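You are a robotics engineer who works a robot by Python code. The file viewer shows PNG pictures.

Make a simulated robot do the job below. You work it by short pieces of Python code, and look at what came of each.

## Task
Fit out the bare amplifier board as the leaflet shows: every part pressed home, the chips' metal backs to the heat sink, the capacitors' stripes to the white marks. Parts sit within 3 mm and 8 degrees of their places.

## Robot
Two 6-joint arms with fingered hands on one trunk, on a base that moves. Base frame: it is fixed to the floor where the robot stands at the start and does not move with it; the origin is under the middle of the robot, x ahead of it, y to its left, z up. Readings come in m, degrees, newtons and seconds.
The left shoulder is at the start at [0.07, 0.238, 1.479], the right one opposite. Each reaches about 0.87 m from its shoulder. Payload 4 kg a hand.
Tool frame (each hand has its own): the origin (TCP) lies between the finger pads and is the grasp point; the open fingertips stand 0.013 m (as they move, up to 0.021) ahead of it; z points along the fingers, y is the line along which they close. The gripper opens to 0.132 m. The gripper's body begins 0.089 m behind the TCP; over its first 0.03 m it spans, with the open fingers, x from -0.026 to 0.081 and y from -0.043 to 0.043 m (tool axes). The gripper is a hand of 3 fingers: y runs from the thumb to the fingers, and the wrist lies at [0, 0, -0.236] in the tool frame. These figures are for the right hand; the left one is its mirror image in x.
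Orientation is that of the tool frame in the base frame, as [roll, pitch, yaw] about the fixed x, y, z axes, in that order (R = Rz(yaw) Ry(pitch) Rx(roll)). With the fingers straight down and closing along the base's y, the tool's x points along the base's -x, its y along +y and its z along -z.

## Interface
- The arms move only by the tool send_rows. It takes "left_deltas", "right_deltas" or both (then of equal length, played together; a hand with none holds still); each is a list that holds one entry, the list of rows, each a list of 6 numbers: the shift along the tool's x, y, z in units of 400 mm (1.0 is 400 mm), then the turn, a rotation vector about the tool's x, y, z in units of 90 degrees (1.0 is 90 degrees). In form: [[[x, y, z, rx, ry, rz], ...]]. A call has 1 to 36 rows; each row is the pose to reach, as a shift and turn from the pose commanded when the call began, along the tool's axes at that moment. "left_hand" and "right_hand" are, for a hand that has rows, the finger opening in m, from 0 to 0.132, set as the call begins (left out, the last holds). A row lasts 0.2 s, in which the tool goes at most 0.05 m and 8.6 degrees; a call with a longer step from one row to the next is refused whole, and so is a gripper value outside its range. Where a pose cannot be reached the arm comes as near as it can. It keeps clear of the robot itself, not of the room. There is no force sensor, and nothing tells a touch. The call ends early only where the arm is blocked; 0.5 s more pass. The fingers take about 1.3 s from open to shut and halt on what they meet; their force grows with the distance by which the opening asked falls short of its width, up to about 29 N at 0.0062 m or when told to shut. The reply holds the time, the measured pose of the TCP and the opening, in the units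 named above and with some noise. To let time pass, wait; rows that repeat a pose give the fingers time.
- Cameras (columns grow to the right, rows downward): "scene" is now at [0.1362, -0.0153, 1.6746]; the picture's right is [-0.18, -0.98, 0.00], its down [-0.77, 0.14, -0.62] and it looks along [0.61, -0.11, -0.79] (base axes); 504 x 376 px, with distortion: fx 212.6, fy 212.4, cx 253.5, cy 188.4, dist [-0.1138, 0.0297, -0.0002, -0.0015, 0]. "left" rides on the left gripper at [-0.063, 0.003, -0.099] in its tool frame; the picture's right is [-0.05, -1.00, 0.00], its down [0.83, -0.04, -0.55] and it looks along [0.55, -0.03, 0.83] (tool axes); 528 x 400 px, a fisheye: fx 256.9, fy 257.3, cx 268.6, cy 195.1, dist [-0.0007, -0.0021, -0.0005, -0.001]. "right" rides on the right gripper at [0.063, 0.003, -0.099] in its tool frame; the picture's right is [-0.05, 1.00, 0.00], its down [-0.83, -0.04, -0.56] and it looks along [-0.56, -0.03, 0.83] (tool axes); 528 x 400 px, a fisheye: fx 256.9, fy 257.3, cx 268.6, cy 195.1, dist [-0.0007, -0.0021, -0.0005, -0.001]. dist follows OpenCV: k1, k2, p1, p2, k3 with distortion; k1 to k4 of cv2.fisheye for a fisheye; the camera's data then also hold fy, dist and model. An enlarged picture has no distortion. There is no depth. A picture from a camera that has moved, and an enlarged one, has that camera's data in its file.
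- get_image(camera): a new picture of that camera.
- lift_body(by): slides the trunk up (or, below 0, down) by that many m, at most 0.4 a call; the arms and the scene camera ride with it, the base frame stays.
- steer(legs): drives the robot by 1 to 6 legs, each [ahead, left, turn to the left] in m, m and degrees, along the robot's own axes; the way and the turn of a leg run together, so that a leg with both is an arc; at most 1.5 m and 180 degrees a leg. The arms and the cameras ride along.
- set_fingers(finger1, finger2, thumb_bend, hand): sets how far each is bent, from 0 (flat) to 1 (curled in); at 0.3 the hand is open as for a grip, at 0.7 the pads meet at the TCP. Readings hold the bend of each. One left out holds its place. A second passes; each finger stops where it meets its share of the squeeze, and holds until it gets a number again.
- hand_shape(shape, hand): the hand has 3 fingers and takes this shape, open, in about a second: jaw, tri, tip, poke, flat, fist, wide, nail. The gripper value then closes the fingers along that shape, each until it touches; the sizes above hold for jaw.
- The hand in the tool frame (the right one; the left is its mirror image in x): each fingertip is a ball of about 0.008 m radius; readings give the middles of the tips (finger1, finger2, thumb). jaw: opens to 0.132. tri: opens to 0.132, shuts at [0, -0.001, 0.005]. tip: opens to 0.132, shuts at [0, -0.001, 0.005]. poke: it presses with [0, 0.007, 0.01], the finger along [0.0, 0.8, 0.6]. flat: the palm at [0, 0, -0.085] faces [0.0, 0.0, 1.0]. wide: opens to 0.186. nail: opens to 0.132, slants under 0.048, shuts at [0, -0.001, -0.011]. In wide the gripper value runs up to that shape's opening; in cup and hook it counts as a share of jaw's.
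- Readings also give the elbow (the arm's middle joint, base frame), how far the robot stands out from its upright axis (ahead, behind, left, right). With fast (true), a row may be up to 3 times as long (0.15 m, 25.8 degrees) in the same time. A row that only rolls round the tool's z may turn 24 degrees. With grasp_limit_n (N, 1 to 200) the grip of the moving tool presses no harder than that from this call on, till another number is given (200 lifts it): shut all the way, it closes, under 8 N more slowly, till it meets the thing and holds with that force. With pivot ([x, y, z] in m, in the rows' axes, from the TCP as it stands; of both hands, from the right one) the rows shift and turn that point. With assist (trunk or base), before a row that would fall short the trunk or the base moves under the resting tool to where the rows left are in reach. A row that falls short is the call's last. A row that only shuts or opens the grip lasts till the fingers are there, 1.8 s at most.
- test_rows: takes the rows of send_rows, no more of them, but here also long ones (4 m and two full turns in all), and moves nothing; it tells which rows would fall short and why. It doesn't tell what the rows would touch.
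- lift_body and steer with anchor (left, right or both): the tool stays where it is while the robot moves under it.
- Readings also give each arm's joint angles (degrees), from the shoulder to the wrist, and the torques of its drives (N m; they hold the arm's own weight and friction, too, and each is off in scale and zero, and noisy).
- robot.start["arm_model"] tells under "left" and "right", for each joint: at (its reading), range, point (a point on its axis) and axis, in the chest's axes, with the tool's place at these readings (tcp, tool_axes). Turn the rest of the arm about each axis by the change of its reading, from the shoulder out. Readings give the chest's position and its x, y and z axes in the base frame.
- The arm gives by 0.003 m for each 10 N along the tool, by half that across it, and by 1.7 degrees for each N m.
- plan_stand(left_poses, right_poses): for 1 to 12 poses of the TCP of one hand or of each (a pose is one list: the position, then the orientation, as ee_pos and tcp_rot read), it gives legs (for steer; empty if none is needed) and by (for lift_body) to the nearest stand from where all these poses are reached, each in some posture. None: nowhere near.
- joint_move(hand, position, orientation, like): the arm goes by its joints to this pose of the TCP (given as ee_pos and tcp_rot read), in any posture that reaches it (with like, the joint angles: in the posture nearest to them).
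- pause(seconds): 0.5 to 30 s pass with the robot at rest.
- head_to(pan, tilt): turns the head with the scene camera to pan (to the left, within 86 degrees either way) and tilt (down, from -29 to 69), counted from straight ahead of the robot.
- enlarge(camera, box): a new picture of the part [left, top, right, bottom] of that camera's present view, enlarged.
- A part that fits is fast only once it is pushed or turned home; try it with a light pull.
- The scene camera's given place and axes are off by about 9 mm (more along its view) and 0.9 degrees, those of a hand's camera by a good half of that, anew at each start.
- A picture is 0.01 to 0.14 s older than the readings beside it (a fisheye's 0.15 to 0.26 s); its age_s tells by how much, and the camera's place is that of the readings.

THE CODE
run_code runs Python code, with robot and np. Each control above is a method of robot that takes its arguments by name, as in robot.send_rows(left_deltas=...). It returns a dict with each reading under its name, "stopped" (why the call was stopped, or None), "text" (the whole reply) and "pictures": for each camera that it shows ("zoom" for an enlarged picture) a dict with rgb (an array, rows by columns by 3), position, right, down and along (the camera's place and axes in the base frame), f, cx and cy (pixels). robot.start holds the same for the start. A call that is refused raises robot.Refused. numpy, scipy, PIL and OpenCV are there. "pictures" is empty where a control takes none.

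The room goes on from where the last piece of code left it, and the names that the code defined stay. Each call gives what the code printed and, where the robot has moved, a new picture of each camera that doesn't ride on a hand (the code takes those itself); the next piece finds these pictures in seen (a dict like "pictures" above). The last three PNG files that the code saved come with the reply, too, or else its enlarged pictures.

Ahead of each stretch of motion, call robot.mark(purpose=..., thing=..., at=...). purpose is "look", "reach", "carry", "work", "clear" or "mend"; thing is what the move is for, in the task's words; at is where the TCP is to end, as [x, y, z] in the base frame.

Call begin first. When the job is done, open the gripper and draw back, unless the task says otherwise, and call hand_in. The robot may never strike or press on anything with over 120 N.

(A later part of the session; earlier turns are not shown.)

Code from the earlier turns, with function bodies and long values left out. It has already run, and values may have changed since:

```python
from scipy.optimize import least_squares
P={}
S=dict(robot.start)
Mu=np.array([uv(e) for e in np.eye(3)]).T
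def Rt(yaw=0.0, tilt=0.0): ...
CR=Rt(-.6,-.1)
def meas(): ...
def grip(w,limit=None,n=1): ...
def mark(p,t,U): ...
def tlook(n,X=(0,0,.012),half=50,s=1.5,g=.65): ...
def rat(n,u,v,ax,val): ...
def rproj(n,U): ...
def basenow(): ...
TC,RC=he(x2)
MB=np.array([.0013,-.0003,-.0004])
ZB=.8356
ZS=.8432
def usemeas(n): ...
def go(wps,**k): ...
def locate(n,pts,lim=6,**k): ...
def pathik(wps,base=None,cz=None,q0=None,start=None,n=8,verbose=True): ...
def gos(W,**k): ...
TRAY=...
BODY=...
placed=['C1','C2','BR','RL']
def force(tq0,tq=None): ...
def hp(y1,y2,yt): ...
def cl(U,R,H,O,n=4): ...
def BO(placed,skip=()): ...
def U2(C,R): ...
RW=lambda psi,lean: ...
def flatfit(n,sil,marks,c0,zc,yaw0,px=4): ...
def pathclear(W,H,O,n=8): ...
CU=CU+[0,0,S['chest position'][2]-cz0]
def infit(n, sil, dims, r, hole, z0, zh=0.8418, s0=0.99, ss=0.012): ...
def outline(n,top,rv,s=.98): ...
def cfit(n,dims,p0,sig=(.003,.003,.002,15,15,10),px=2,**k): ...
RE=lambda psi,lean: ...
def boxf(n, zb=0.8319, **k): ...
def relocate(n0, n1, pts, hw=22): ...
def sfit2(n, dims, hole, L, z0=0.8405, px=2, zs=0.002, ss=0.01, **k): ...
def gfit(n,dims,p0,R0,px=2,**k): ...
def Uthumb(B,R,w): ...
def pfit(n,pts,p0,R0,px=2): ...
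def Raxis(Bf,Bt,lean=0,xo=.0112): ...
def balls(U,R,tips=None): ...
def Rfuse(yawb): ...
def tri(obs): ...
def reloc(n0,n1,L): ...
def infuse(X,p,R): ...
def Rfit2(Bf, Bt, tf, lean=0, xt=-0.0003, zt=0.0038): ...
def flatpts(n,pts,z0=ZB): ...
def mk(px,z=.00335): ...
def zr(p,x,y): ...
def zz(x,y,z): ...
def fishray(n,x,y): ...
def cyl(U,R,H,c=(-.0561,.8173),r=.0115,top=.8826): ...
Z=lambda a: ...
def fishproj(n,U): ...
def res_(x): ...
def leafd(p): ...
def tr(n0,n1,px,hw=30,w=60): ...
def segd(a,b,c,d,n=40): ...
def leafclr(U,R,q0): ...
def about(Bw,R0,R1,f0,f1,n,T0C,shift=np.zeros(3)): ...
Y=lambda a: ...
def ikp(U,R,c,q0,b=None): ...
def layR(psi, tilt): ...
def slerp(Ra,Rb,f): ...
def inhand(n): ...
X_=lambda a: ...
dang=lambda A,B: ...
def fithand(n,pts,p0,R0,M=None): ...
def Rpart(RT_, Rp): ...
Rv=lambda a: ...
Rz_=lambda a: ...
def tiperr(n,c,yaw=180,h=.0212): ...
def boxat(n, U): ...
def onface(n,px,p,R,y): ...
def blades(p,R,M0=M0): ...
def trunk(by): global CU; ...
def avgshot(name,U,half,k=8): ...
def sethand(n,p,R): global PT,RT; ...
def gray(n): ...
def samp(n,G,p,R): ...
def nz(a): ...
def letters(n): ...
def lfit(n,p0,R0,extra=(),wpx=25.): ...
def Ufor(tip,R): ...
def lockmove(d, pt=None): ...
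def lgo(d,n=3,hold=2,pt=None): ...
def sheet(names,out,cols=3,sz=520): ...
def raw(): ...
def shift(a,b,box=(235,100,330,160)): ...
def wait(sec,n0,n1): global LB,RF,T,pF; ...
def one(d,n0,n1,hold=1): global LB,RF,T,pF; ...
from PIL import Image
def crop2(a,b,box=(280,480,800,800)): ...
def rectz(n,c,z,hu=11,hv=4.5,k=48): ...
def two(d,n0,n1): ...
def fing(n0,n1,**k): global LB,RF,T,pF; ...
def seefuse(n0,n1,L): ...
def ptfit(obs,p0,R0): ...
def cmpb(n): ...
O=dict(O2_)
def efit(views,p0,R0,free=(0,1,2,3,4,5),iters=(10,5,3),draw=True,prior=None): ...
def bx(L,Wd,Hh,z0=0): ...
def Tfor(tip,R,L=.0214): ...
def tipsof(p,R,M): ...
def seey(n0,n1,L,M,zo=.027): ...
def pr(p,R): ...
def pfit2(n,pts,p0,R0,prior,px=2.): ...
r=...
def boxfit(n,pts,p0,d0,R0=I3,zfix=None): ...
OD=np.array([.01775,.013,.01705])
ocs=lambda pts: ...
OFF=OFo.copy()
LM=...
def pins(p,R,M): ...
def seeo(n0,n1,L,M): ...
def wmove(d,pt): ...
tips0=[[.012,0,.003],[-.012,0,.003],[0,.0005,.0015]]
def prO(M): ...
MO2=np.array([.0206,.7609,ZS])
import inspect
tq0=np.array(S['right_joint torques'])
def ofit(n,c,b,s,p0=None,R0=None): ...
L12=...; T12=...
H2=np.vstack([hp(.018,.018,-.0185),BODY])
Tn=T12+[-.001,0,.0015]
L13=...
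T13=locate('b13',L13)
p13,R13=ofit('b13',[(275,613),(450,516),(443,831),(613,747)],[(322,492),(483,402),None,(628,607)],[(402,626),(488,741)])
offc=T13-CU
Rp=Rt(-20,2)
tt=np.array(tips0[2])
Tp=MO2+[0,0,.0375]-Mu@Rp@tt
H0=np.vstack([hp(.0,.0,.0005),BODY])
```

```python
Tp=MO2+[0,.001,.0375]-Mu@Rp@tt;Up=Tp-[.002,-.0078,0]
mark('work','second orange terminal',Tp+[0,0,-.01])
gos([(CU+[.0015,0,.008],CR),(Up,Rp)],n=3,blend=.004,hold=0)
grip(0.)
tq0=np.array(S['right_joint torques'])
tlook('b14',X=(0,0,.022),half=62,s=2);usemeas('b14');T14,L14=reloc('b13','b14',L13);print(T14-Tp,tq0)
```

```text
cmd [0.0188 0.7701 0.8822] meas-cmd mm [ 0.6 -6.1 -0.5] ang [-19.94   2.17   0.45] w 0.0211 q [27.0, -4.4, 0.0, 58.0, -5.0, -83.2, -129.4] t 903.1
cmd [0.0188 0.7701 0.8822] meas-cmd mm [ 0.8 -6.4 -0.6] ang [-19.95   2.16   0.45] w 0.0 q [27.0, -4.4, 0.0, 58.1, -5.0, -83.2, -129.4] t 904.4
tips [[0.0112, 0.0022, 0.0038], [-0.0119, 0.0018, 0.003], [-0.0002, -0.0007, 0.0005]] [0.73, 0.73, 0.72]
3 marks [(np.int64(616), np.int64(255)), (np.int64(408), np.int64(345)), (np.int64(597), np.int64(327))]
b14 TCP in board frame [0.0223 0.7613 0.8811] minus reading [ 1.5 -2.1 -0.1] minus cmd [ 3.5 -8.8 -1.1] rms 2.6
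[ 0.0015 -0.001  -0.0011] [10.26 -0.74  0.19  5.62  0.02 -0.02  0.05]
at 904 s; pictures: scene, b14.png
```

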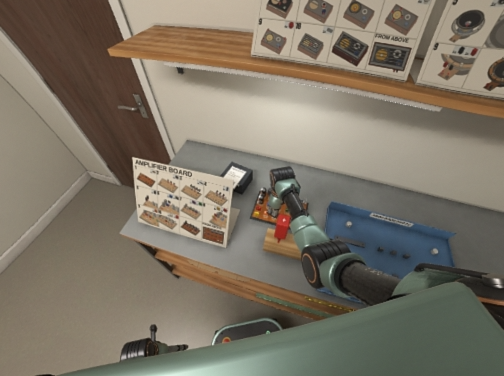

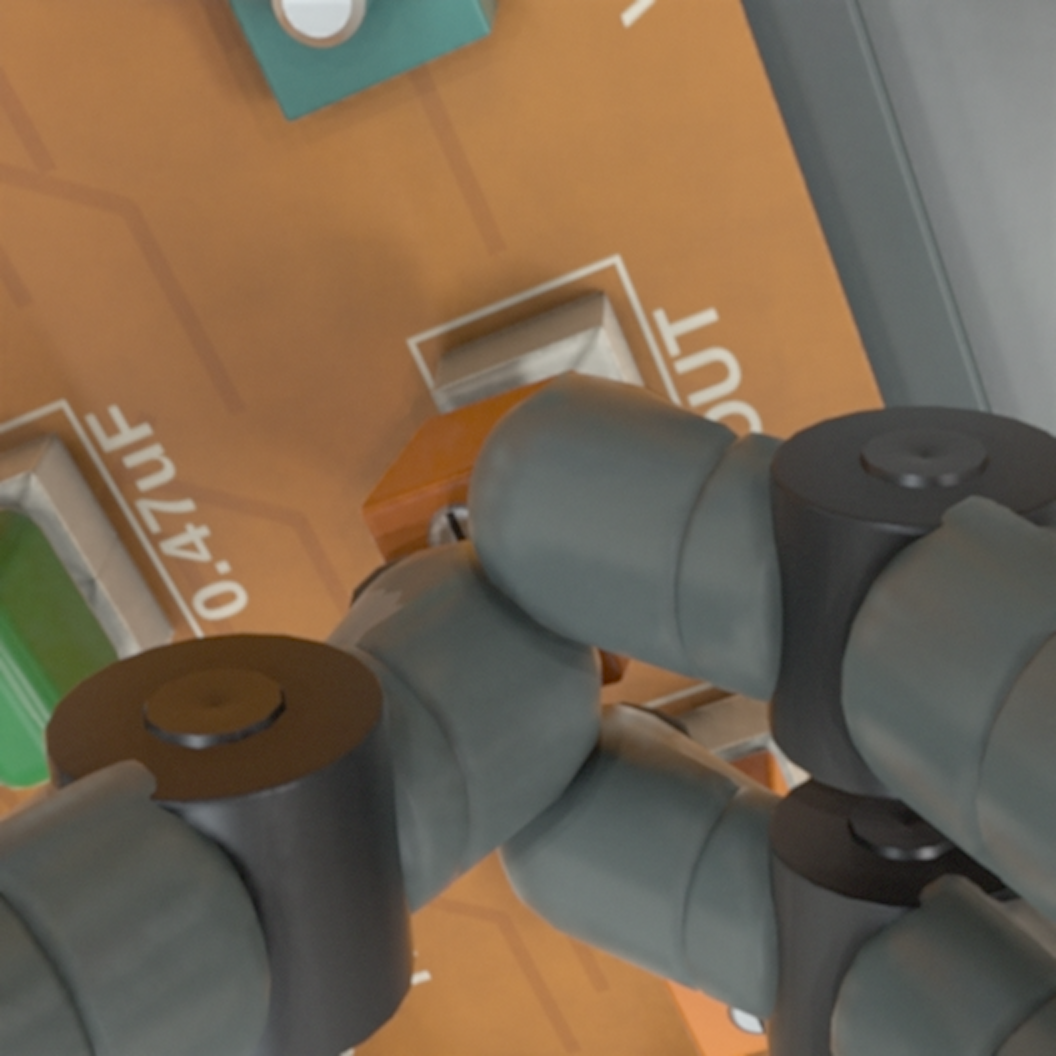

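```python
U0=CU.copy()
gos([(U0+[-.0015,.0006,-.003],CR),(U0+[-.0015+.0012,.0006-.0009,-.003-.0065],CR)],n=4,blend=0,hold=2)
print(force(tq0),S['right_fingertips'])
tlook('b15',X=(0,0,.022),half=62,s=2);usemeas('b15');T15,L15=reloc('b14','b15',L14)
```

```text
cmd [0.0185 0.7698 0.8727] meas-cmd mm [-0.9 -5.6  4.5] ang [-19.95   2.35   0.6 ] w 0.0 q [27.7, -4.4, 0.0, 56.1, -5.0, -81.7, -129.2] t 905.7
[-0.1 -0.5 -4.5] [[0.0119, 0.0013, 0.0041], [-0.0125, 0.0012, 0.0026], [-0.0003, 0.0002, 0.0008]]
3 marks [(np.int64(627), np.int64(247)), (np.int64(412), np.int64(340)), (np.int64(607), np.int64(322))]
b15 TCP in board frame [0.0208 0.7627 0.8766] minus reading [ 1.9 -1.2 -0.2] minus cmd [ 2.3 -7.1  3.9] rms 2.8
at 906 s; pictures: scene, b15.png
```

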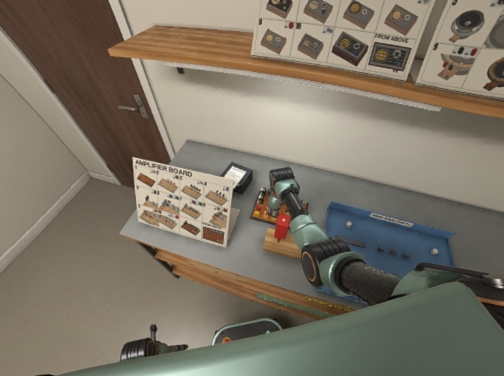

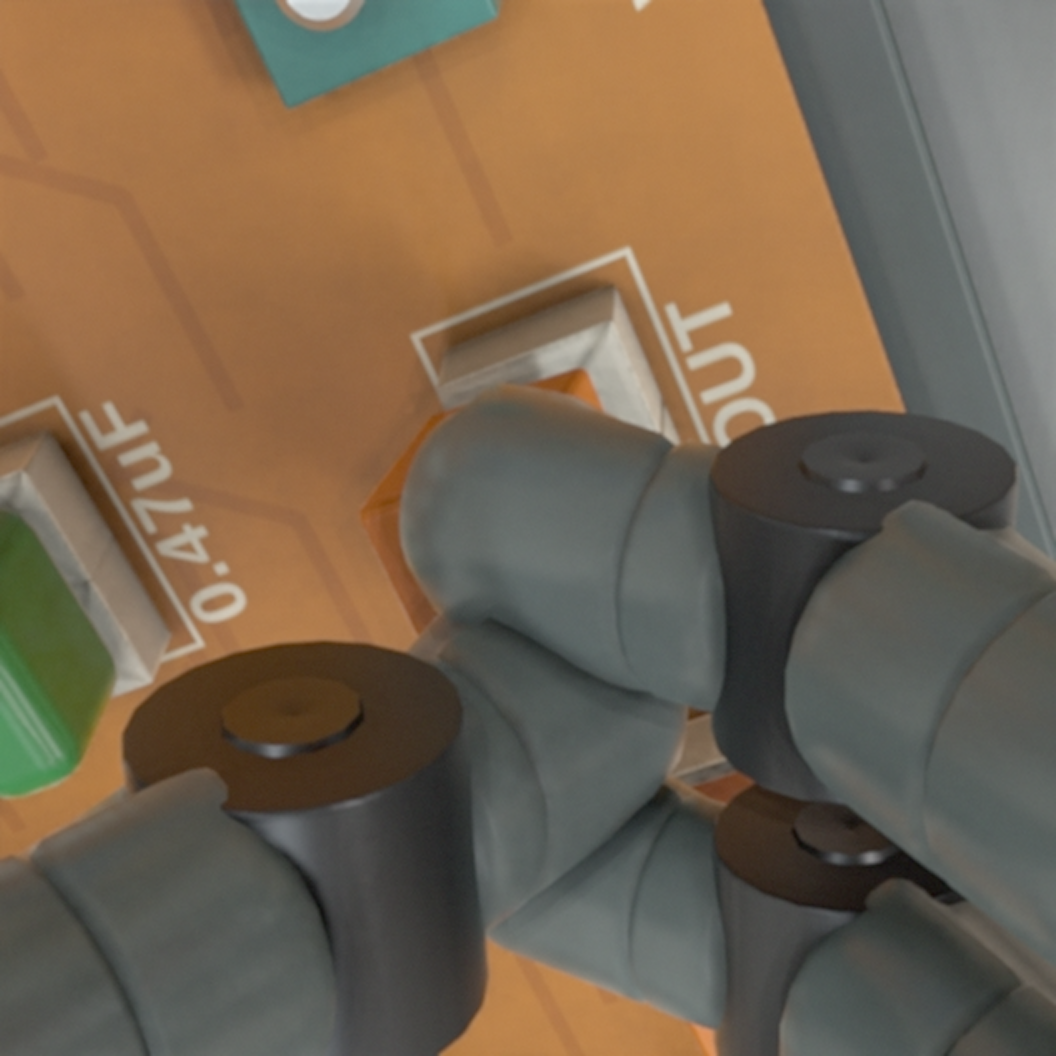

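```python
gos([(CU+[.0013,-.0014,-.006],CR)],n=3,blend=0,hold=2)
print(force(tq0),S['right_fingertips'])
tlook('b16',X=(0,0,.022),half=62,s=2);usemeas('b16');T16,L16=reloc('b15','b16',L15)
```

```text
cmd [0.0198 0.7684 0.8667] meas-cmd mm [-0.9 -3.7  9.8] ang [-19.98   2.64   0.87] w 0.0 q [27.7, -4.2, 0.0, 55.8, -4.9, -81.0, -129.3] t 907.0
[  1.2  -0.7 -10.9] [[0.0125, -0.0004, 0.0026], [-0.0125, 0.0012, 0.0026], [0.0, 0.0011, 0.0001]]
3 marks [(np.int64(643), np.int64(251)), (np.int64(426), np.int64(344)), (np.int64(623), np.int64(328))]
b16 TCP in board frame [0.0214 0.7636 0.8759] minus reading [ 1.3 -0.9 -0.3] minus cmd [ 1.6 -4.8  9.1] rms 2.7
at 907 s; pictures: scene, b16.png
```

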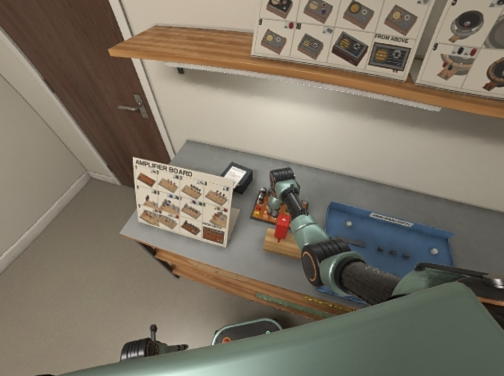

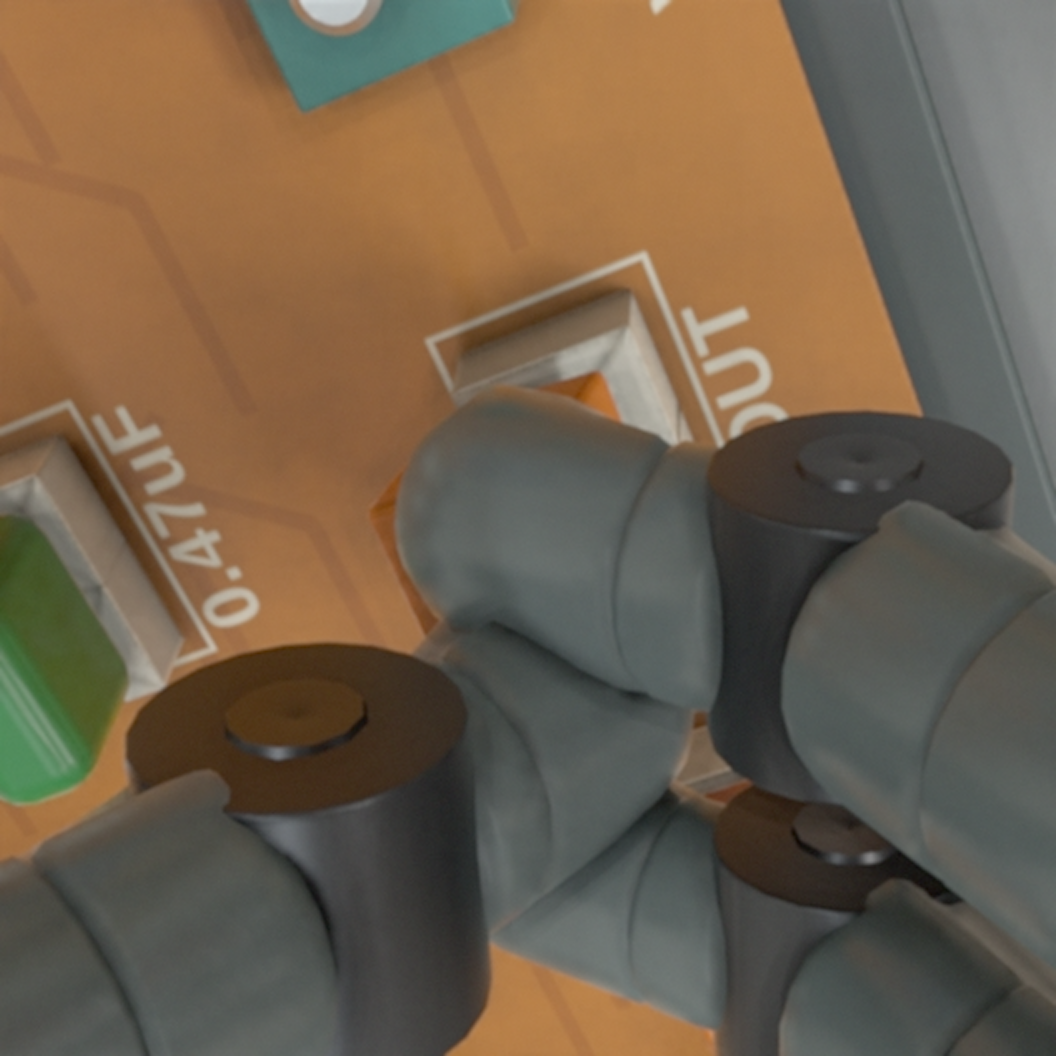

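```python
C2c=np.array([a for a,b in ocs([((1,1,0),0),((1,-1,1),0),((1,1,1),0)])])
for n,obs in (('b14',[(364,505),None,(420,424)]),('b15',[(362,510),(587,368),(440,412)]),('b16',[(371,512),(601,372),None])):
    print(n,obs);print(' standing',rproj(n,p13+R13.apply(C2c)-P[n]['T']).round(0).tolist(),' seated',rproj(n,MO2+[0,0,OD[2]]+C2c-P[n]['T']).round(0).tolist(),' upright 3.3 up',rproj(n,MO2+[0,0,OD[2]+.0033]+C2c-P[n]['T']).round(0).tolist())
```

```text
b14 [(364, 505), None, (420, 424)]
 standing [[393.0, 526.0], [583.0, 371.0], [426.0, 432.0]]  seated [[421.0, 499.0], [599.0, 343.0], [442.0, 404.0]]  upright 3.3 up [[416.0, 520.0], [598.0, 359.0], [438.0, 421.0]]
b15 [(362, 510), (587, 368), (440, 412)]
 standing [[396.0, 528.0], [593.0, 367.0], [430.0, 430.0]]  seated [[425.0, 500.0], [609.0, 338.0], [447.0, 401.0]]  upright 3.3 up [[420.0, 521.0], [608.0, 355.0], [443.0, 419.0]]
b16 [(371, 512), (601, 372), None]
 standing [[411.0, 536.0], [609.0, 373.0], [445.0, 436.0]]  seated [[440.0, 507.0], [625.0, 343.0], [462.0, 406.0]]  upright 3.3 up [[436.0, 530.0], [624.0, 361.0], [458.0, 424.0]]
at 907 s; pictures: none, as the robot has not moved
```

```python
gos([(CU+[-.002,-.003,.001],CR)],n=3,blend=0,hold=2)
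print(force(tq0),S['right_fingertips'])
tlook('b17',X=(0,0,.022),half=62,s=2);usemeas('b17');T17,L17=reloc('b16','b17',L16)
n='b17';print(' standing',rproj(n,p13+R13.apply(C2c)-P[n]['T']).round(0).tolist(),' seated',rproj(n,MO2+[0,0,OD[2]]+C2c-P[n]['T']).round(0).tolist(),' upright 3.3 up',rproj(n,MO2+[0,0,OD[2]+.0033]+C2c-P[n]['T']).round(0).tolist())
```

```text
cmd [0.0178 0.7654 0.8677] meas-cmd mm [-0.4 -4.6  7.7] ang [-19.97   2.62   0.81] w 0.0 q [26.9, -4.6, 0.0, 56.6, -5.2, -81.2, -129.1] t 908.1
[ 1.4 -1.4 -7.8] [[0.0117, -0.0005, 0.0019], [-0.0117, -0.0003, 0.0019], [0.0, 0.0011, 0.0001]]
3 marks [(np.int64(576), np.int64(265)), (np.int64(360), np.int64(358)), (np.int64(555), np.int64(340))]
b17 TCP in board frame [0.0201 0.7588 0.8746] minus reading [ 1.4 -1.7 -0.4] minus cmd [ 2.3 -6.6  6.9] rms 2.7
 standing [[336.0, 551.0], [539.0, 387.0], [377.0, 450.0]]  seated [[366.0, 523.0], [557.0, 357.0], [394.0, 420.0]]  upright 3.3 up [[360.0, 545.0], [554.0, 374.0], [389.0, 438.0]]
at 908 s; pictures: scene, b17.png
```

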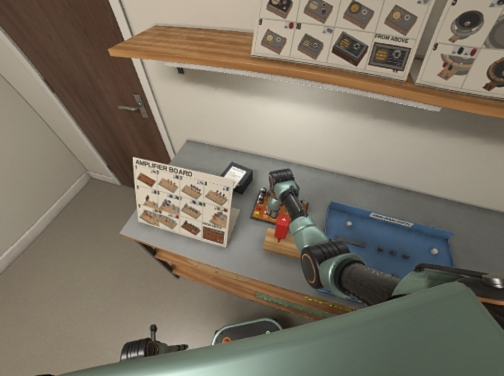

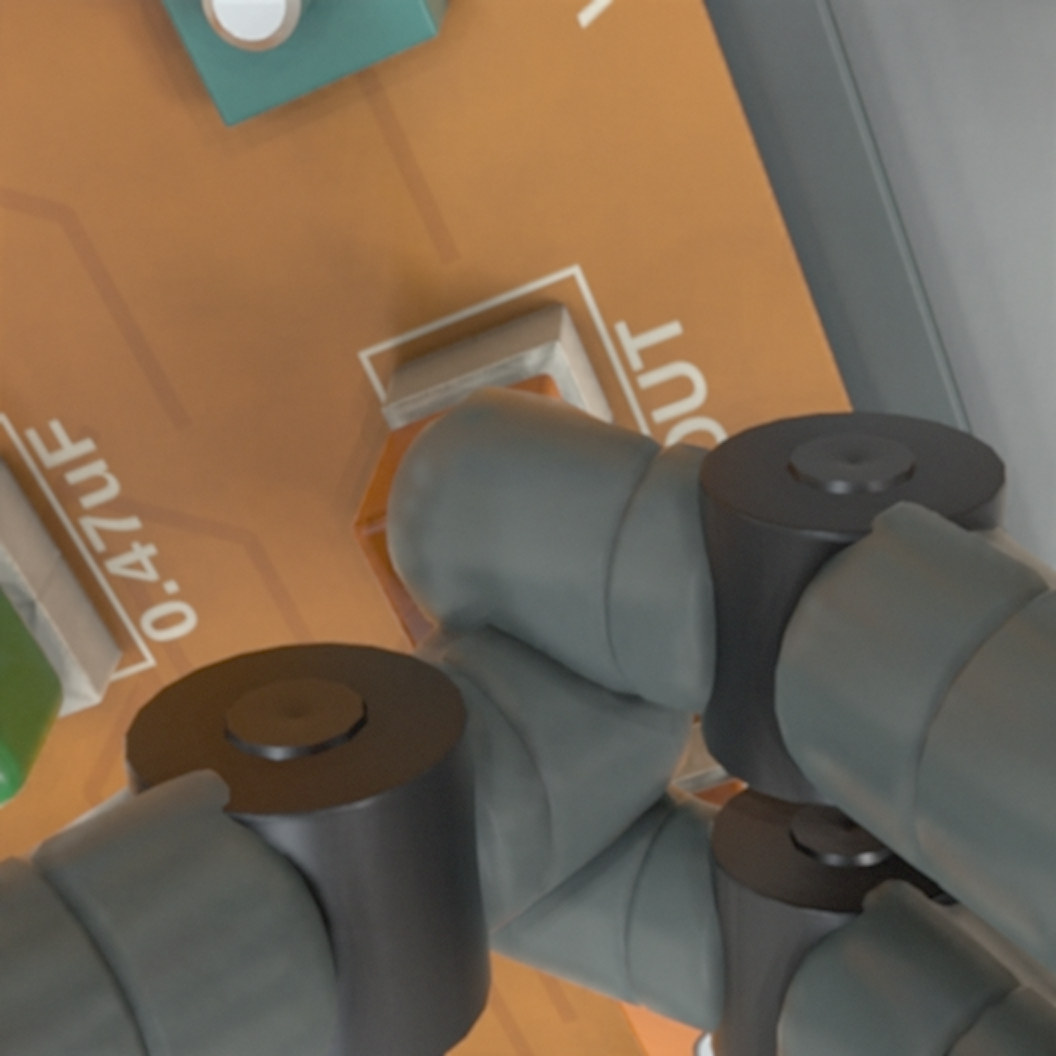

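```python
gos([(CU+[.0002,-.0003,-.007],CR)],n=3,blend=0,hold=2)
print(force(tq0),S['right_fingertips'])
tlook('b18',X=(0,0,.022),half=62,s=2);usemeas('b18');T18,L18=reloc('b17','b18',L17)
n='b18';print(' seated',rproj(n,MO2+[0,0,OD[2]]+C2c-P[n]['T']).round(0).tolist(),' upright 3.3 up',rproj(n,MO2+[0,0,OD[2]+.0033]+C2c-P[n]['T']).round(0).tolist())
```

```text
cmd [0.018  0.7651 0.8607] meas-cmd mm [-1.8 -4.9 11. ] ang [-20.05   2.73   0.65] w 0.0 q [27.6, -4.7, 0.0, 54.9, -5.3, -80.2, -128.9] t 909.2
[ -1.1   3.  -15.3] [[0.0117, -0.0005, 0.0019], [-0.0117, -0.0003, 0.0019], [0.0, 0.0011, 0.0001]]
3 marks [(np.int64(562), np.int64(272)), (np.int64(343), np.int64(367)), (np.int64(541), np.int64(342))]
b18 TCP in board frame [0.0189 0.7584 0.8712] minus reading [ 1.4 -1.5 -0.1] minus cmd [ 0.9 -6.8 10.5] rms 4.0
 seated [[345.0, 534.0], [542.0, 364.0], [377.0, 428.0]]  upright 3.3 up [[338.0, 557.0], [540.0, 382.0], [371.0, 447.0]]
at 909 s; pictures: scene, b18.png
```

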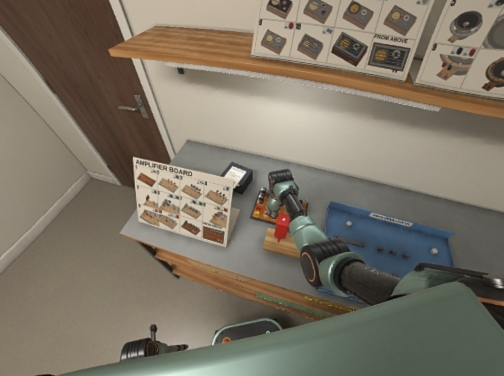

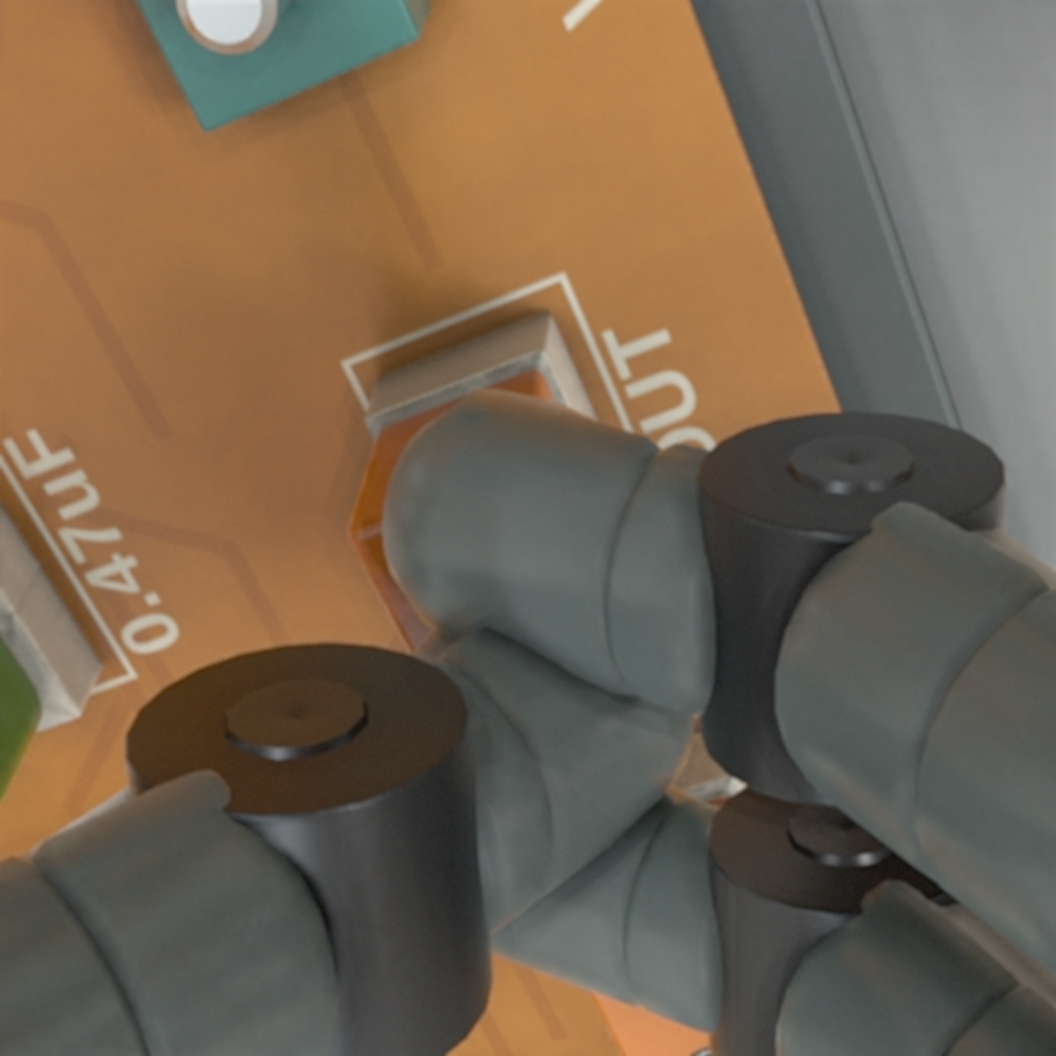

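```python
gos([(CU+[.0009,-.0005,-.0035],CR)],n=2,blend=0,hold=1);print(force(tq0))
mark('clear','second orange terminal',[.03,.775,.915])
gos([(np.array([.0165,.7665,.876]),CR),(np.array([.022,.772,.905]),CR)],n=3,blend=.004,hold=2,grip=None)
tlook('b19',X=(0,0,.045),half=62,s=2);usemeas('b19');P['b19']['T']=meas()[0]+MB
for k in LM: print(k,rproj('b19',np.array(LM[k])-P['b19']['T']).round(0))
```

```text
cmd [0.0189 0.7646 0.8572] meas-cmd mm [-2.1 -4.5 14.1] ang [-19.98   2.83   0.8 ] w 0.0 q [27.5, -4.7, 0.0, 54.8, -5.3, -80.0, -128.9] t 909.9
[ -0.2   3.2 -19.3]
cmd [0.022 0.772 0.905] meas-cmd mm [ 0.7 -8.6  1.9] ang [-19.95   2.15   0.46] w 0.0 q [26.0, -4.3, 0.0, 64.0, -4.9, -88.1, -130.0] t 911.4
O1a [[855. 865.]]
O1b [[781. 676.]]
O1c [[615. 735.]]
O1d [[697. 917.]]
O2a [[730. 546.]]
O2d [[559. 611.]]
A1b [[989. 956.]]
A1c [[873. 992.]]
A3b [[ 724. 1039.]]
RLb [[322. 810.]]
F1a [[269. 660.]]
O2b [[638. 313.]]
O2c [[458. 386.]]
at 911 s; pictures: scene, b19.png
```

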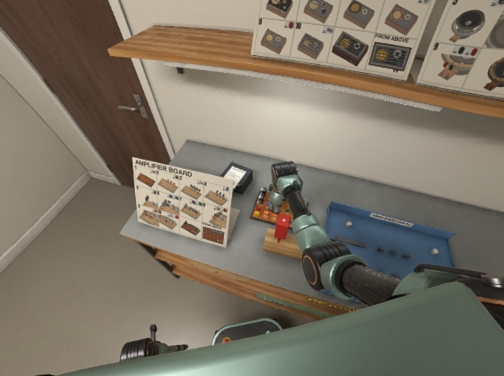

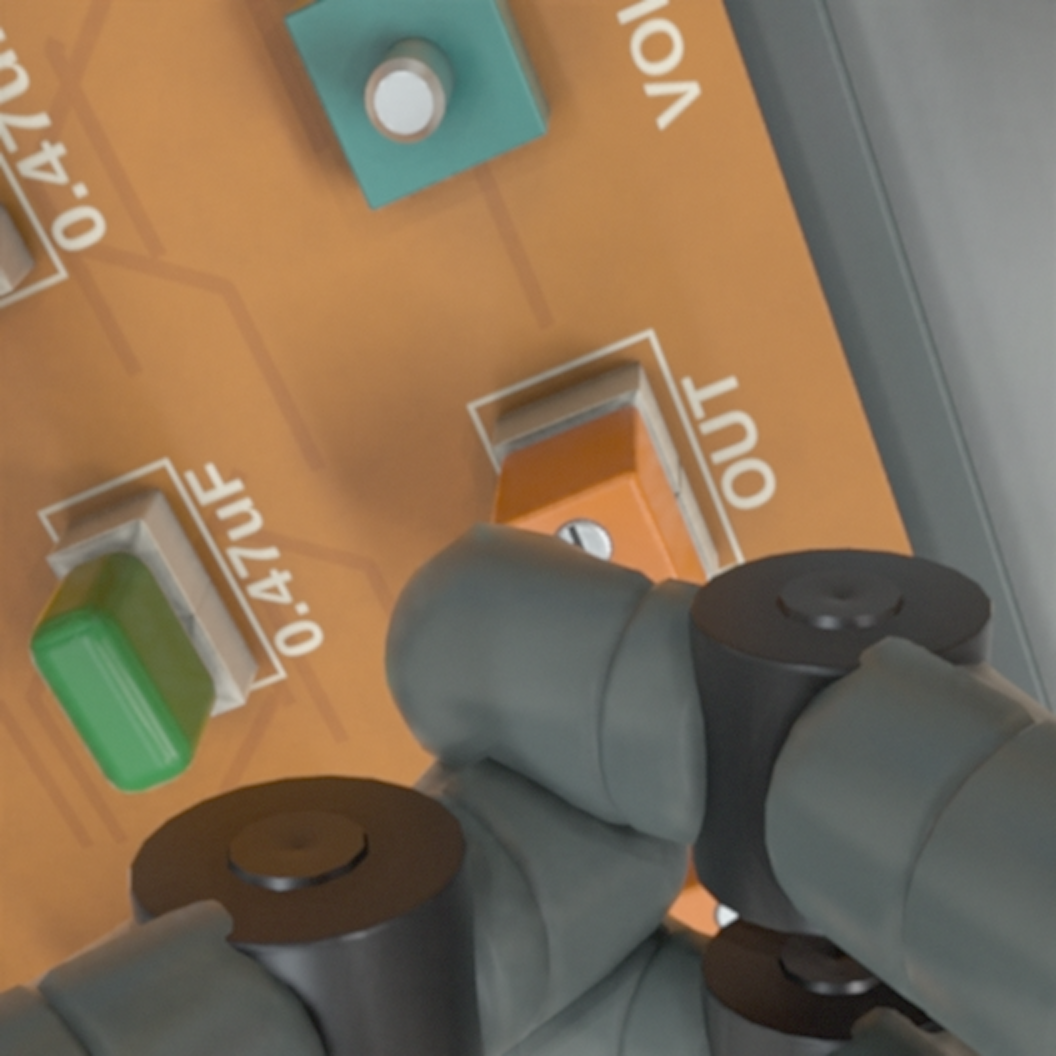

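```python
L19=[(LM['O2b'],(653,332)),(LM['O2c'],(471,406)),(LM['O2a'],(744,564)),(LM['F1a'],(283,678)),((.0381,.7985,ZB),(166,461)),((.0381,.8122,ZB),(42,513)),((.0567,.7985,ZB),(66,274))]
T19=locate('b19',L19)
cs=np.array([a for a,b in ocs([((1,1,1),0),((1,-1,1),0),((1,-1,0),0)])]+[(.00472,0,.0006)])
print(rproj('b19',MO2+[0,0,OD[2]]+cs-T19).round(0))
placed.append('O2');O['O2']=((.0105,.7539,.8),(.0305,.7682,.861))
print({k:O[k] for k in O})
tlook('b20',X=tuple((Mu@CR).T@(np.array([.096,.762,.845])-T19)),half=90,s=2);usemeas('b20');P['b20']['T']=T19
```

```text
b19 TCP in board frame [0.0257 0.7638 0.9058] minus reading [ 1.7  0.7 -0.7] minus cmd [ 3.7 -8.2  0.8] rms 2.1
[[504. 455.]
 [641. 401.]
 [640. 471.]
 [585. 548.]]
{'sink': ((0.002, 0.849, 0.84), (0.14, 0.8775, 0.875)), 'board': ((-0.076, 0.7363, 0.8), (0.15, 0.885, 0.8356)), 'clip1': ((0.0189, 0.8418, 0.85), (0.0329, 0.857, 0.877)), 'tab1': ((0.0189, 0.8475, 0.87), (0.0329, 0.8513, 0.888)), 'chip1': ((0.0149, 0.843, 0.835), (0.0369, 0.85, 0.865)), 'clip2': ((0.0639, 0.8418, 0.85), (0.07790000000000001, 0.857, 0.877)), 'tab2': ((0.0639, 0.8475, 0.87), (0.07790000000000001, 0.8513, 0.888)), 'chip2': ((0.05990000000000001, 0.843, 0.835), (0.0819, 0.85, 0.865)), 'clip3': ((0.1088, 0.8418, 0.85), (0.1228, 0.857, 0.877)), 'tab3': ((0.1088, 0.8475, 0.87), (0.1228, 0.8513, 0.888)), 'chip3': ((0.1048, 0.843, 0.835), (0.1268, 0.85, 0.865)), 'red': ((0.036, 0.615, 0.8), (0.09, 0.67, 1.05)), 'yel': ((0.127, 0.632, 0.8), (0.163, 0.668, 1.02)), 'wood': ((0.008, 0.608, 0.8), (0.2, 0.684, 0.89)), 'C1': ((np.float64(-0.0677), np.float64(0.8475), 0.8), (np.float64(-0.044700000000000004), np.float64(0.8704999999999999), 0.8815)), 'C2': ((np.float64(-0.0676), np.float64(0.8058000000000001), 0.8), (np.float64(-0.0446), np.float64(0.8288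), 0.8815)), 'BR': ((np.float64(-0.0311), np.float64(0.8524), 0.8), (np.float64(-0.0091), np.float64(0.8584), 0.862)), 'RL': ((np.float64(-0.026049999999999997), np.float64(0.80395), 0.8), (np.float64(-0.0065499999999999985), np.float64(0.81885), 0.86)), 'F1': ((np.float64(0.017300000000000003), np.float64(0.80115), 0.8), (np.float64(0.0353), np.float64(0.8100499999999999), 0.86)), 'F2': ((np.float64(0.059000000000000004), np.float64(0.80125), 0.8), (np.float64(0.077), np.float64(0.8101499999999999), 0.86)), 'TONE': ((np.float64(0.10124999999999999), np.float64(0.8022), 0.8), (np.float64(0.13094999999999998), np.float64(0.8089999999999999), 0.8671)), 'A3': ((-0.0684, 0.7745, 0.8), (-0.0473, 0.7837, 0.858)), 'A1': ((-0.0683, 0.7443, 0.8), (-0.0472, 0.7535, 0.858)), 'O1': ((-0.0275, 0.7539, 0.8), (-0.0075, 0.7682, 0.861)), 'O2': ((0.0105, 0.7539, 0.8), (0.0305, 0.7682, 0.861)), 'potVOL': ((np.float64(0.0525), np.float64(0.754), 0.8), (np.float64(0.0685), np.float64(0.77), 0.8405)), 'VOL': ((np.float64(0.0579), np.float64(0.7594), 0.8), (np.float64(0.0631), np.float64(0.7646000000000001), 0.8526)), 'potBASS': ((np.float64(0.08860000000000001), np.float64(0.7541), 0.8), (np.float64(0.1046), np.float64(0.7701), 0.8405)), 'BASS': ((np.float64(0.094), np.float64(0.7595), 0.8), (np.float64(0.09920000000000001), np.float64(0.7647), 0.8526)), 'potTREB': ((np.float64(0.12439999999999998), np.float64(0.7543), 0.8), (np.float64(0.1404), np.float64(0.7703), 0.8405)), 'TREB': ((np.float64(0.1298), np.float64(0.7596999999999999), 0.8), (np.float64(0.13499999999999998), np.float64(0.7649), 0.8526)), 'leafA': ((-0.45, 0.56, 0.8), (-0.136, 0.66, 0.99)), 'leafB': ((-0.45, 0.64, 0.95), (-0.136, 0.715, 1.09)), 'ledge': ((-0.0837, 0.7288, 0.8), (0.16, 0.89, 0.828))}
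at 911 s; pictures: b20.png
```

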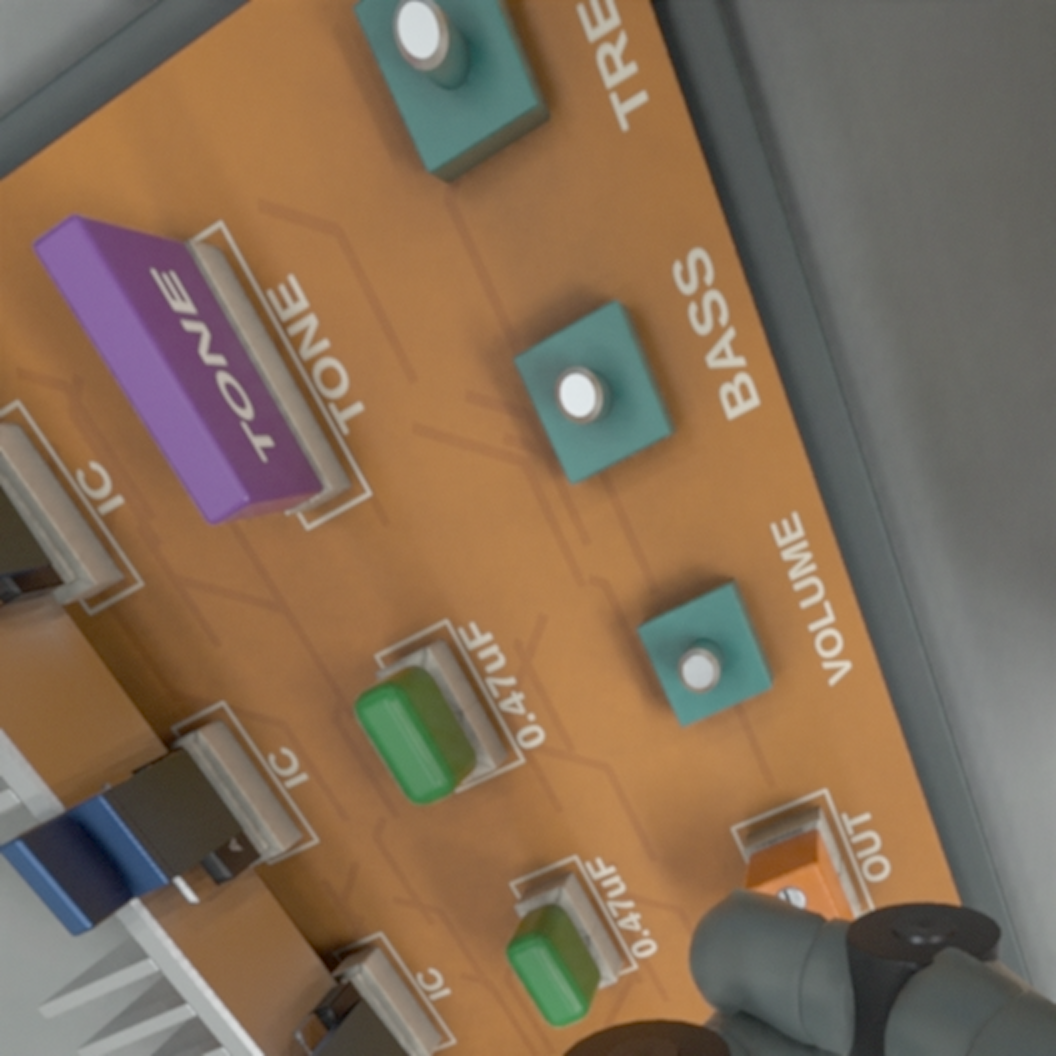

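```python
def tri(obs,x0):
    s=least_squares(lambda x:np.concatenate([(rproj(n,x-P[n]['T'])[0]-i) for n,i in obs]),x0,x_scale=.001);print(s.x,'rms',np.sqrt((s.fun**2).mean()).round(1));return s.x
tri([('b7',(189,72)),('b8',(136,63)),('b9',(106,52)),('b10',(114,69)),('b11',(122,104)),('b12',(108,80)),('b13',(77,35)),('b19',(404,103)),('b20',(698,669))],[.06,.762,.85])
tri([('b7',(199,197)),('b8',(152,190)),('b9',(125,185)),('b10',(134,199)),('b11',(141,234)),('b12',(130,216)),('b13',(100,171)),('b19',(374,210)),('b20',(683,725))],[.06,.762,.85])
tri([('b7',(391,67)),('b8',(343,59)),('b9',(321,49)),('b10',(332,63)),('b11',(343,98)),('b12',(333,80)),('b13',(303,32)),('b19',(546,132)),('b20',(773,686))],[.06,.762,.85])
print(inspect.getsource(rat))
for z in (.8405,.8432):
    print(z,[rat('b20',i,z).round(4).tolist() for i in [(514,358),(619,300),(674,431),(575,484),(637,631),(734,580),(773,686),(683,725)]])
for i in [(698,669),(577,393),(420,32)]: print(rat('b20',i,.8526))
r=robot.enlarge(camera='scene',box=[170,205,232,250]);from PIL import Image
Image.fromarray(r['pictures']['zoom']['rgb']).save('lf.png')
```

```text
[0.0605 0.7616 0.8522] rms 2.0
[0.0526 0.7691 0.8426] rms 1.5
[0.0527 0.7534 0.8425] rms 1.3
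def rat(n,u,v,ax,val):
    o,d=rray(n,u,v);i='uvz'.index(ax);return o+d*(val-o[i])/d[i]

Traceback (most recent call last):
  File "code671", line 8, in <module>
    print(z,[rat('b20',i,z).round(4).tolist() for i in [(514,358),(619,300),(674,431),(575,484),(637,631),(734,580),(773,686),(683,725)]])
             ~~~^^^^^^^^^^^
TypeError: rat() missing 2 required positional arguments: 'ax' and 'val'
at 911 s; pictures: none, as the robot has not moved
```

```python
for z in (.8426,):
    print(z,[rat('b20',*i,'z',z).round(4).tolist() for i in [(514,358),(619,300),(674,431),(575,484),(637,631),(734,580),(773,686),(683,725)]])
for i in [(698,669),(577,393),(420,32)]: print(rat('b20',*i,'z',.8522))
print(rat('b19',365,103,'z',.8515),rat('b19',445,103,'z',.8515),rat('b19',374,103,'z',.8522),rat('b19',433,103,'z',.8522))
from PIL import Image
r=robot.enlarge(camera='scene',box=[172,200,232,248]);Image.fromarray(r['pictures']['zoom']['rgb']).save('lf.png')
r=robot.enlarge(camera='scene',box=[318,195,470,310]);Image.fromarray(r['pictures']['zoom']['rgb']).save('tr.png')
print(TRAY)
```

```text
0.8426 [[-0.0352, -0.186, 0.8426], [-0.0348, -0.1176, 0.8426], [0.0322, -0.116, 0.8426], [0.033, -0.1838, 0.8426], [0.1209, -0.1864, 0.8426], [0.1181, -0.1154, 0.8426], [0.186, -0.1173, 0.8426], [0.1857, -0.1842, 0.8426]]
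[ 0.1585 -0.161   0.8522]
[-0.0073 -0.1621  0.8522]
[-0.1716 -0.1625  0.8522]
[ 0.1552 -0.174   0.8515] [ 0.1658 -0.1482  0.8515] [ 0.1565 -0.1713  0.8522] [ 0.1643 -0.1522  0.8522]
{'floor': ((0.25, 0.5, 0.8), (0.8, 0.9, 0.8245)), 'wall': ((0.25, 0.512, 0.8), (0.8, 0.5185, 0.836)), 'wood': ((0.008, 0.608, 0.8), (0.2, 0.684, 0.89)), 'lwall': ((0.255, 0.51, 0.8), (0.265, 0.89, 0.838)), 'h0': ((0.2885, 0.567, 0.8), (0.3115, 0.577, 0.8318)), 'h1': ((0.347, 0.5665, 0.8), (0.372, 0.5774999999999999, 0.8318)), 'h2': ((0.4095, 0.563, 0.8), (0.4335, 0.581, 0.8318)), 'h3': ((0.4715, 0.567, 0.8), (0.4945, 0.577, 0.8318)), 'h4': ((0.535, 0.56285, 0.8), (0.559, 0.5811499999999999, 0.8318)), 'h5': ((0.597, 0.563, 0.8), (0.621, 0.581, 0.8318)), 'h6': ((0.6595000000000001, 0.567, 0.8), (0.6825, 0.577, 0.8318)), 'gA': ((0.2909, 0.6418, 0.8), (0.3079, 0.6498, 0.848)), 'hgA': ((0.2889, 0.6398, 0.8), (0.3099, 0.6518, 0.8318)), 'oA': ((0.3517, 0.6393000000000001, 0.8), (0.36970000000000003, 0.6523, 0.849)), 'hoA': ((0.3497, 0.6373000000000001, 0.8), (0.37170000000000003, 0.6543, 0.8318)), 'f3': ((0.41259999999999997, 0.6425500000000001, 0.8), (0.4316, 0.64905, 0.848)), 'hf3': ((0.41059999999999997, 0.6405500000000001, 0.8), (0.4336, 0.65105, 0.8318)), 'gB': ((0.4754, 0.6418, 0.8), (0.4924, 0.6498, 0.848)), 'hgB': ((0.4734, 0.6398, 0.8), (0.4944, 0.6518, 0.8318)), 'oB': ((0.5388, 0.6393000000000001, 0.8), (0.5568, 0.6523, 0.849)), 'hoB': ((0.5367999999999999, 0.6373000000000001, 0.8), (0.5588, 0.6543, 0.8318)), 'f1': ((0.6001000000000001, 0.6425500000000001, 0.8), (0.6191, 0.64905, 0.848)), 'hf1': ((0.5981000000000001, 0.6405500000000001, 0.8), (0.6211, 0.65105, 0.8318)), 'tone': ((0.6563, 0.6428, 0.8), (0.6863, 0.6488, 0.854)), 'htone': ((0.6543, 0.6408, 0.8), (0.6883, 0.6508, 0.8318))}
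at 911 s; pictures: lf.png, tr.png
```

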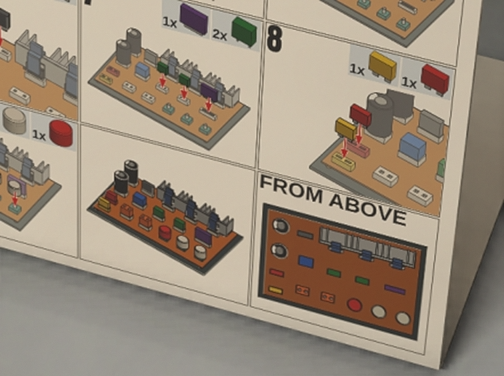

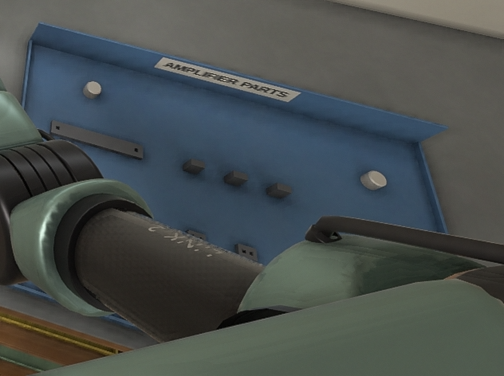

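```python
def ray(n,px,py):
    p=P[n];R=Mu@p['CR'];s=p['s'];d=np.array([((px+.5)/s-.5-p['cx'])/p['f'],((py+.5)/s-.5-p['cy'])/p['f'],1]);return p['T']+R@TC,R@RC@d
def atz(n,px,py,z):
    o,d=ray(n,px,py);return o+d*(z-o[2])/d[2]
print([atz('b20',*i,.8426).round(4).tolist() for i in [(514,358),(619,300),(674,431),(575,484),(637,631),(734,580),(773,686),(683,725)]])
for i in [(698,669),(577,393),(420,32)]: print(atz('b20',*i,.8522))
print(np.linalg.norm(atz('b19',365,103,.8515)-atz('b19',445,103,.8515)),np.linalg.norm(atz('b19',374,103,.8522)-atz('b19',433,103,.8522)))
print(basenow())
Hk=np.vstack([hp(.019,.019,-.0195),BODY])
for nm,u in (('VOL',.0605),('BASS',.0963),('TREB',.1324)):
    for yaw in (0,-15):
        Rk=Rt(yaw,0);print(nm,yaw,cl(np.array([u,.7617,.859])-Mu@Rk@[0,.0027,0],Rk,Hk,{k:v for k,v in O.items() if k not in (nm,'pot'+nm)},4))
for yaw in (0,-15):
    Rk=Rt(yaw,0);W=[(np.array([.2,.81,.925]),Rk),(np.array([.3468,.838,.885]),Rk),(np.array([.3468,.838,.841]),Rk),(np.array([.3468,.838,.90]),Rk),(np.array([.0963,.772,.90]),Rk),(np.array([.0963,.772,.85]),Rk)]
    pathik(W,n=4,verbose=True);print(go(W,test=True,step=.05)[:300])
```

```text
[[0.1049, 0.7694, 0.8426], [0.1048, 0.7533, 0.8426], [0.089, 0.7529, 0.8426], [0.0888, 0.7689, 0.8426], [0.0682, 0.7695, 0.8426], [0.0689, 0.7528, 0.8426], [0.0529, 0.7532, 0.8426], [0.053, 0.769, 0.8426]]
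[0.061  0.7614 0.8522]
[0.0973 0.7617 0.8522]
[0.1333 0.7618 0.8522]
0.006153343650756209 0.00451886979709528
[ 0.1073  0.1697 28.2   ]
VOL 0 F2:3.9#4 board:10.9#21 O2:12.4#42 potBASS:15.2#21
VOL -15 F2:4.8#4 O2:7.5#42 board:10.9#21 ledge:18.5#21
BASS 0 TONE:2.3#5 board:10.9#21 F2:14.3#4 potVOL:15.0#42
BASS -15 TONE:2.1#6 board:10.9#21 potVOL:11.2#42 VOL:12.8#42
TREB 0 TONE:1.3#5 board:10.9#21 potBASS:15.0#42 BASS:18.0#42
TREB -15 TONE:5.6#5 board:10.9#21 potBASS:11.2#42 BASS:12.8#42
 at [0.2   0.81  0.925] q [  21.   19.    0.   71.   18.  -93. -158.] err 0.0 clr 0.137 elbow [0.31  0.513 1.175]
 at [0.347 0.838 0.885] q [  21.   33.    0.   53.   31.  -79. -171.] err 0.0 clr 0.211 elbow [0.378 0.534 1.206]
 at [0.347 0.838 0.841] q [  26.   29.    0.   38.   28.  -70. -176.] err 0.0 clr 0.191 elbow [0.352 0.55  1.211]
 at [0.347 0.838 0.9  ] q [  20.   34.    0.   57.   32.  -82. -170.] err 0.0 clr 0.219 elbow [0.386 0.531 1.207]
 at [0.096 0.772 0.9  ] q [  23.    5.    0.   68.    4.  -90. -154.] err 0.0 clr 0.071 elbow [0.235 0.488 1.164]
 at [0.096 0.772 0.85 ] q [  25.    4.    0.   55.    4.  -80. -154.] err 0.0 clr 0.042 elbow [0.228 0.496 1.169]
 min [  18.    2.    0.   38.    1.  -93. -176.] max [  26.   34.    0.   71.   32.  -70. -137.] maxstep 8.0 err 0.0 clr 0.042
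every row is in reach
right fingertips at the last pose, as now bent (base frame): [[0.768, 0.092, 0.847], [0.762, 0.116, 0.847], [0.764, 0.104, 0.85]]
 at [0.2   0.81  0.925] q [  21.   19.    0.   71.   18.  -93. -143.] err 0.0 clr 0.137 elbow [0.31  0.513 1.175]
 at [0.347 0.838 0.885] q [  21.   33.    0.   53.   31.  -79. -156.] err 0.0 clr 0.211 elbow [0.378 0.534 1.206]
 at [0.347 0.838 0.841] q [  26.   29.    0.   38.   28.  -70. -161.] err 0.0 clr 0.191 elbow [0.352 0.55  1.211]
 at [0.347 0.838 0.9  ] q [  20.   34.    0.   57.   32.  -82. -155.] err 0.0 clr 0.219 elbow [0.386 0.531 1.207]
 at [0.096 0.772 0.9  ] q [  23.    5.    0.   68.    4.  -90. -139.] err 0.0 clr 0.071 elbow [0.235 0.488 1.164]
 at [0.096 0.772 0.85 ] q [  25.    4.    0.   55.    4.  -80. -139.] err 0.0 clr 0.042 elbow [0.228 0.496 1.169]
 min [  18.    2.    0.   38.    1.  -93. -161.] max [  26.   34.    0.   71.   32.  -70. -134.] maxstep 8.0 err 0.0 clr 0.042
every row is in reach
right fingertips at the last pose, as now bent (base frame): [[0.765, 0.092, 0.847], [0.765, 0.116, 0.847], [0.764, 0.104, 0.85]]
at 911 s; pictures: scene
```

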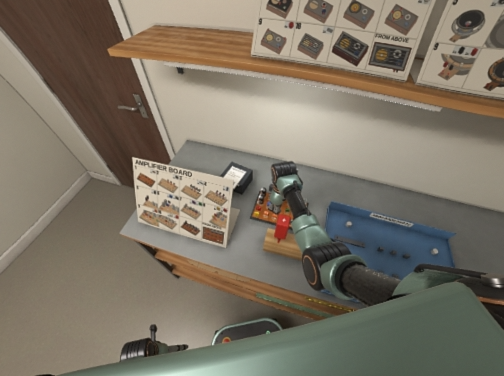

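```python
MV=np.array([.0607,.7614,.8522]);MBa=np.array([.0969,.7613,.8522]);MT=np.array([.133,.7615,.8522])
for k in ['gA','oA','f3','gB','oB','f1','tone']: TRAY.pop(k,None)
TRAY['back']=((.25,.885,.8),(.8,.90,.855))
Rk=Rt(-20,0);KA=np.array([.3468,.8287,.839])
Tg=KA+[0,0,.002]-Mu@Rk@[0,.0027,0];Uh=Tg+[0,.007,.03]
W=[(np.array([.2,.81,.922]),Rk),(Uh+[0,0,.01],Rk),(Uh,Rk)]
print(pathclear(W,np.vstack([hp(.021,.021,-.0215),BODY]),{**O,**TRAY}))
mark('reach','first white knob',Tg)
gos(W,grip=.026,step=.04,blend=.04,hold=2)
print(S['right_fingertips'])
tlook('k1',X=(0,0,.035),half=50,s=2);usemeas('k1');P['k1']['T']=meas()[0]+MB;print(P['k1']['T'],rproj('k1',KA-P['k1']['T']))
```

```text
[(20.6, 'back:20.6#1'), (21.3, 'back:21.3#0'), (21.9, 'back:21.9#0')]
cmd [0.3477 0.8382 0.871 ] meas-cmd mm [ 0.7 -5.1  0.4] ang [-20.08   0.4    0.36] w 0.0258 q [18.8, 32.7, 0.0, 53.6, 31.8, -77.3, -151.0] t 914.1
[[0.0124, 0.0207, 0.0051], [-0.0125, 0.021, 0.0057], [-0.0006, -0.0222, 0.0039]]
[0.3497 0.8328 0.871 ] [[615.8731 586.2182]]
at 914 s; pictures: scene, k1.png
```

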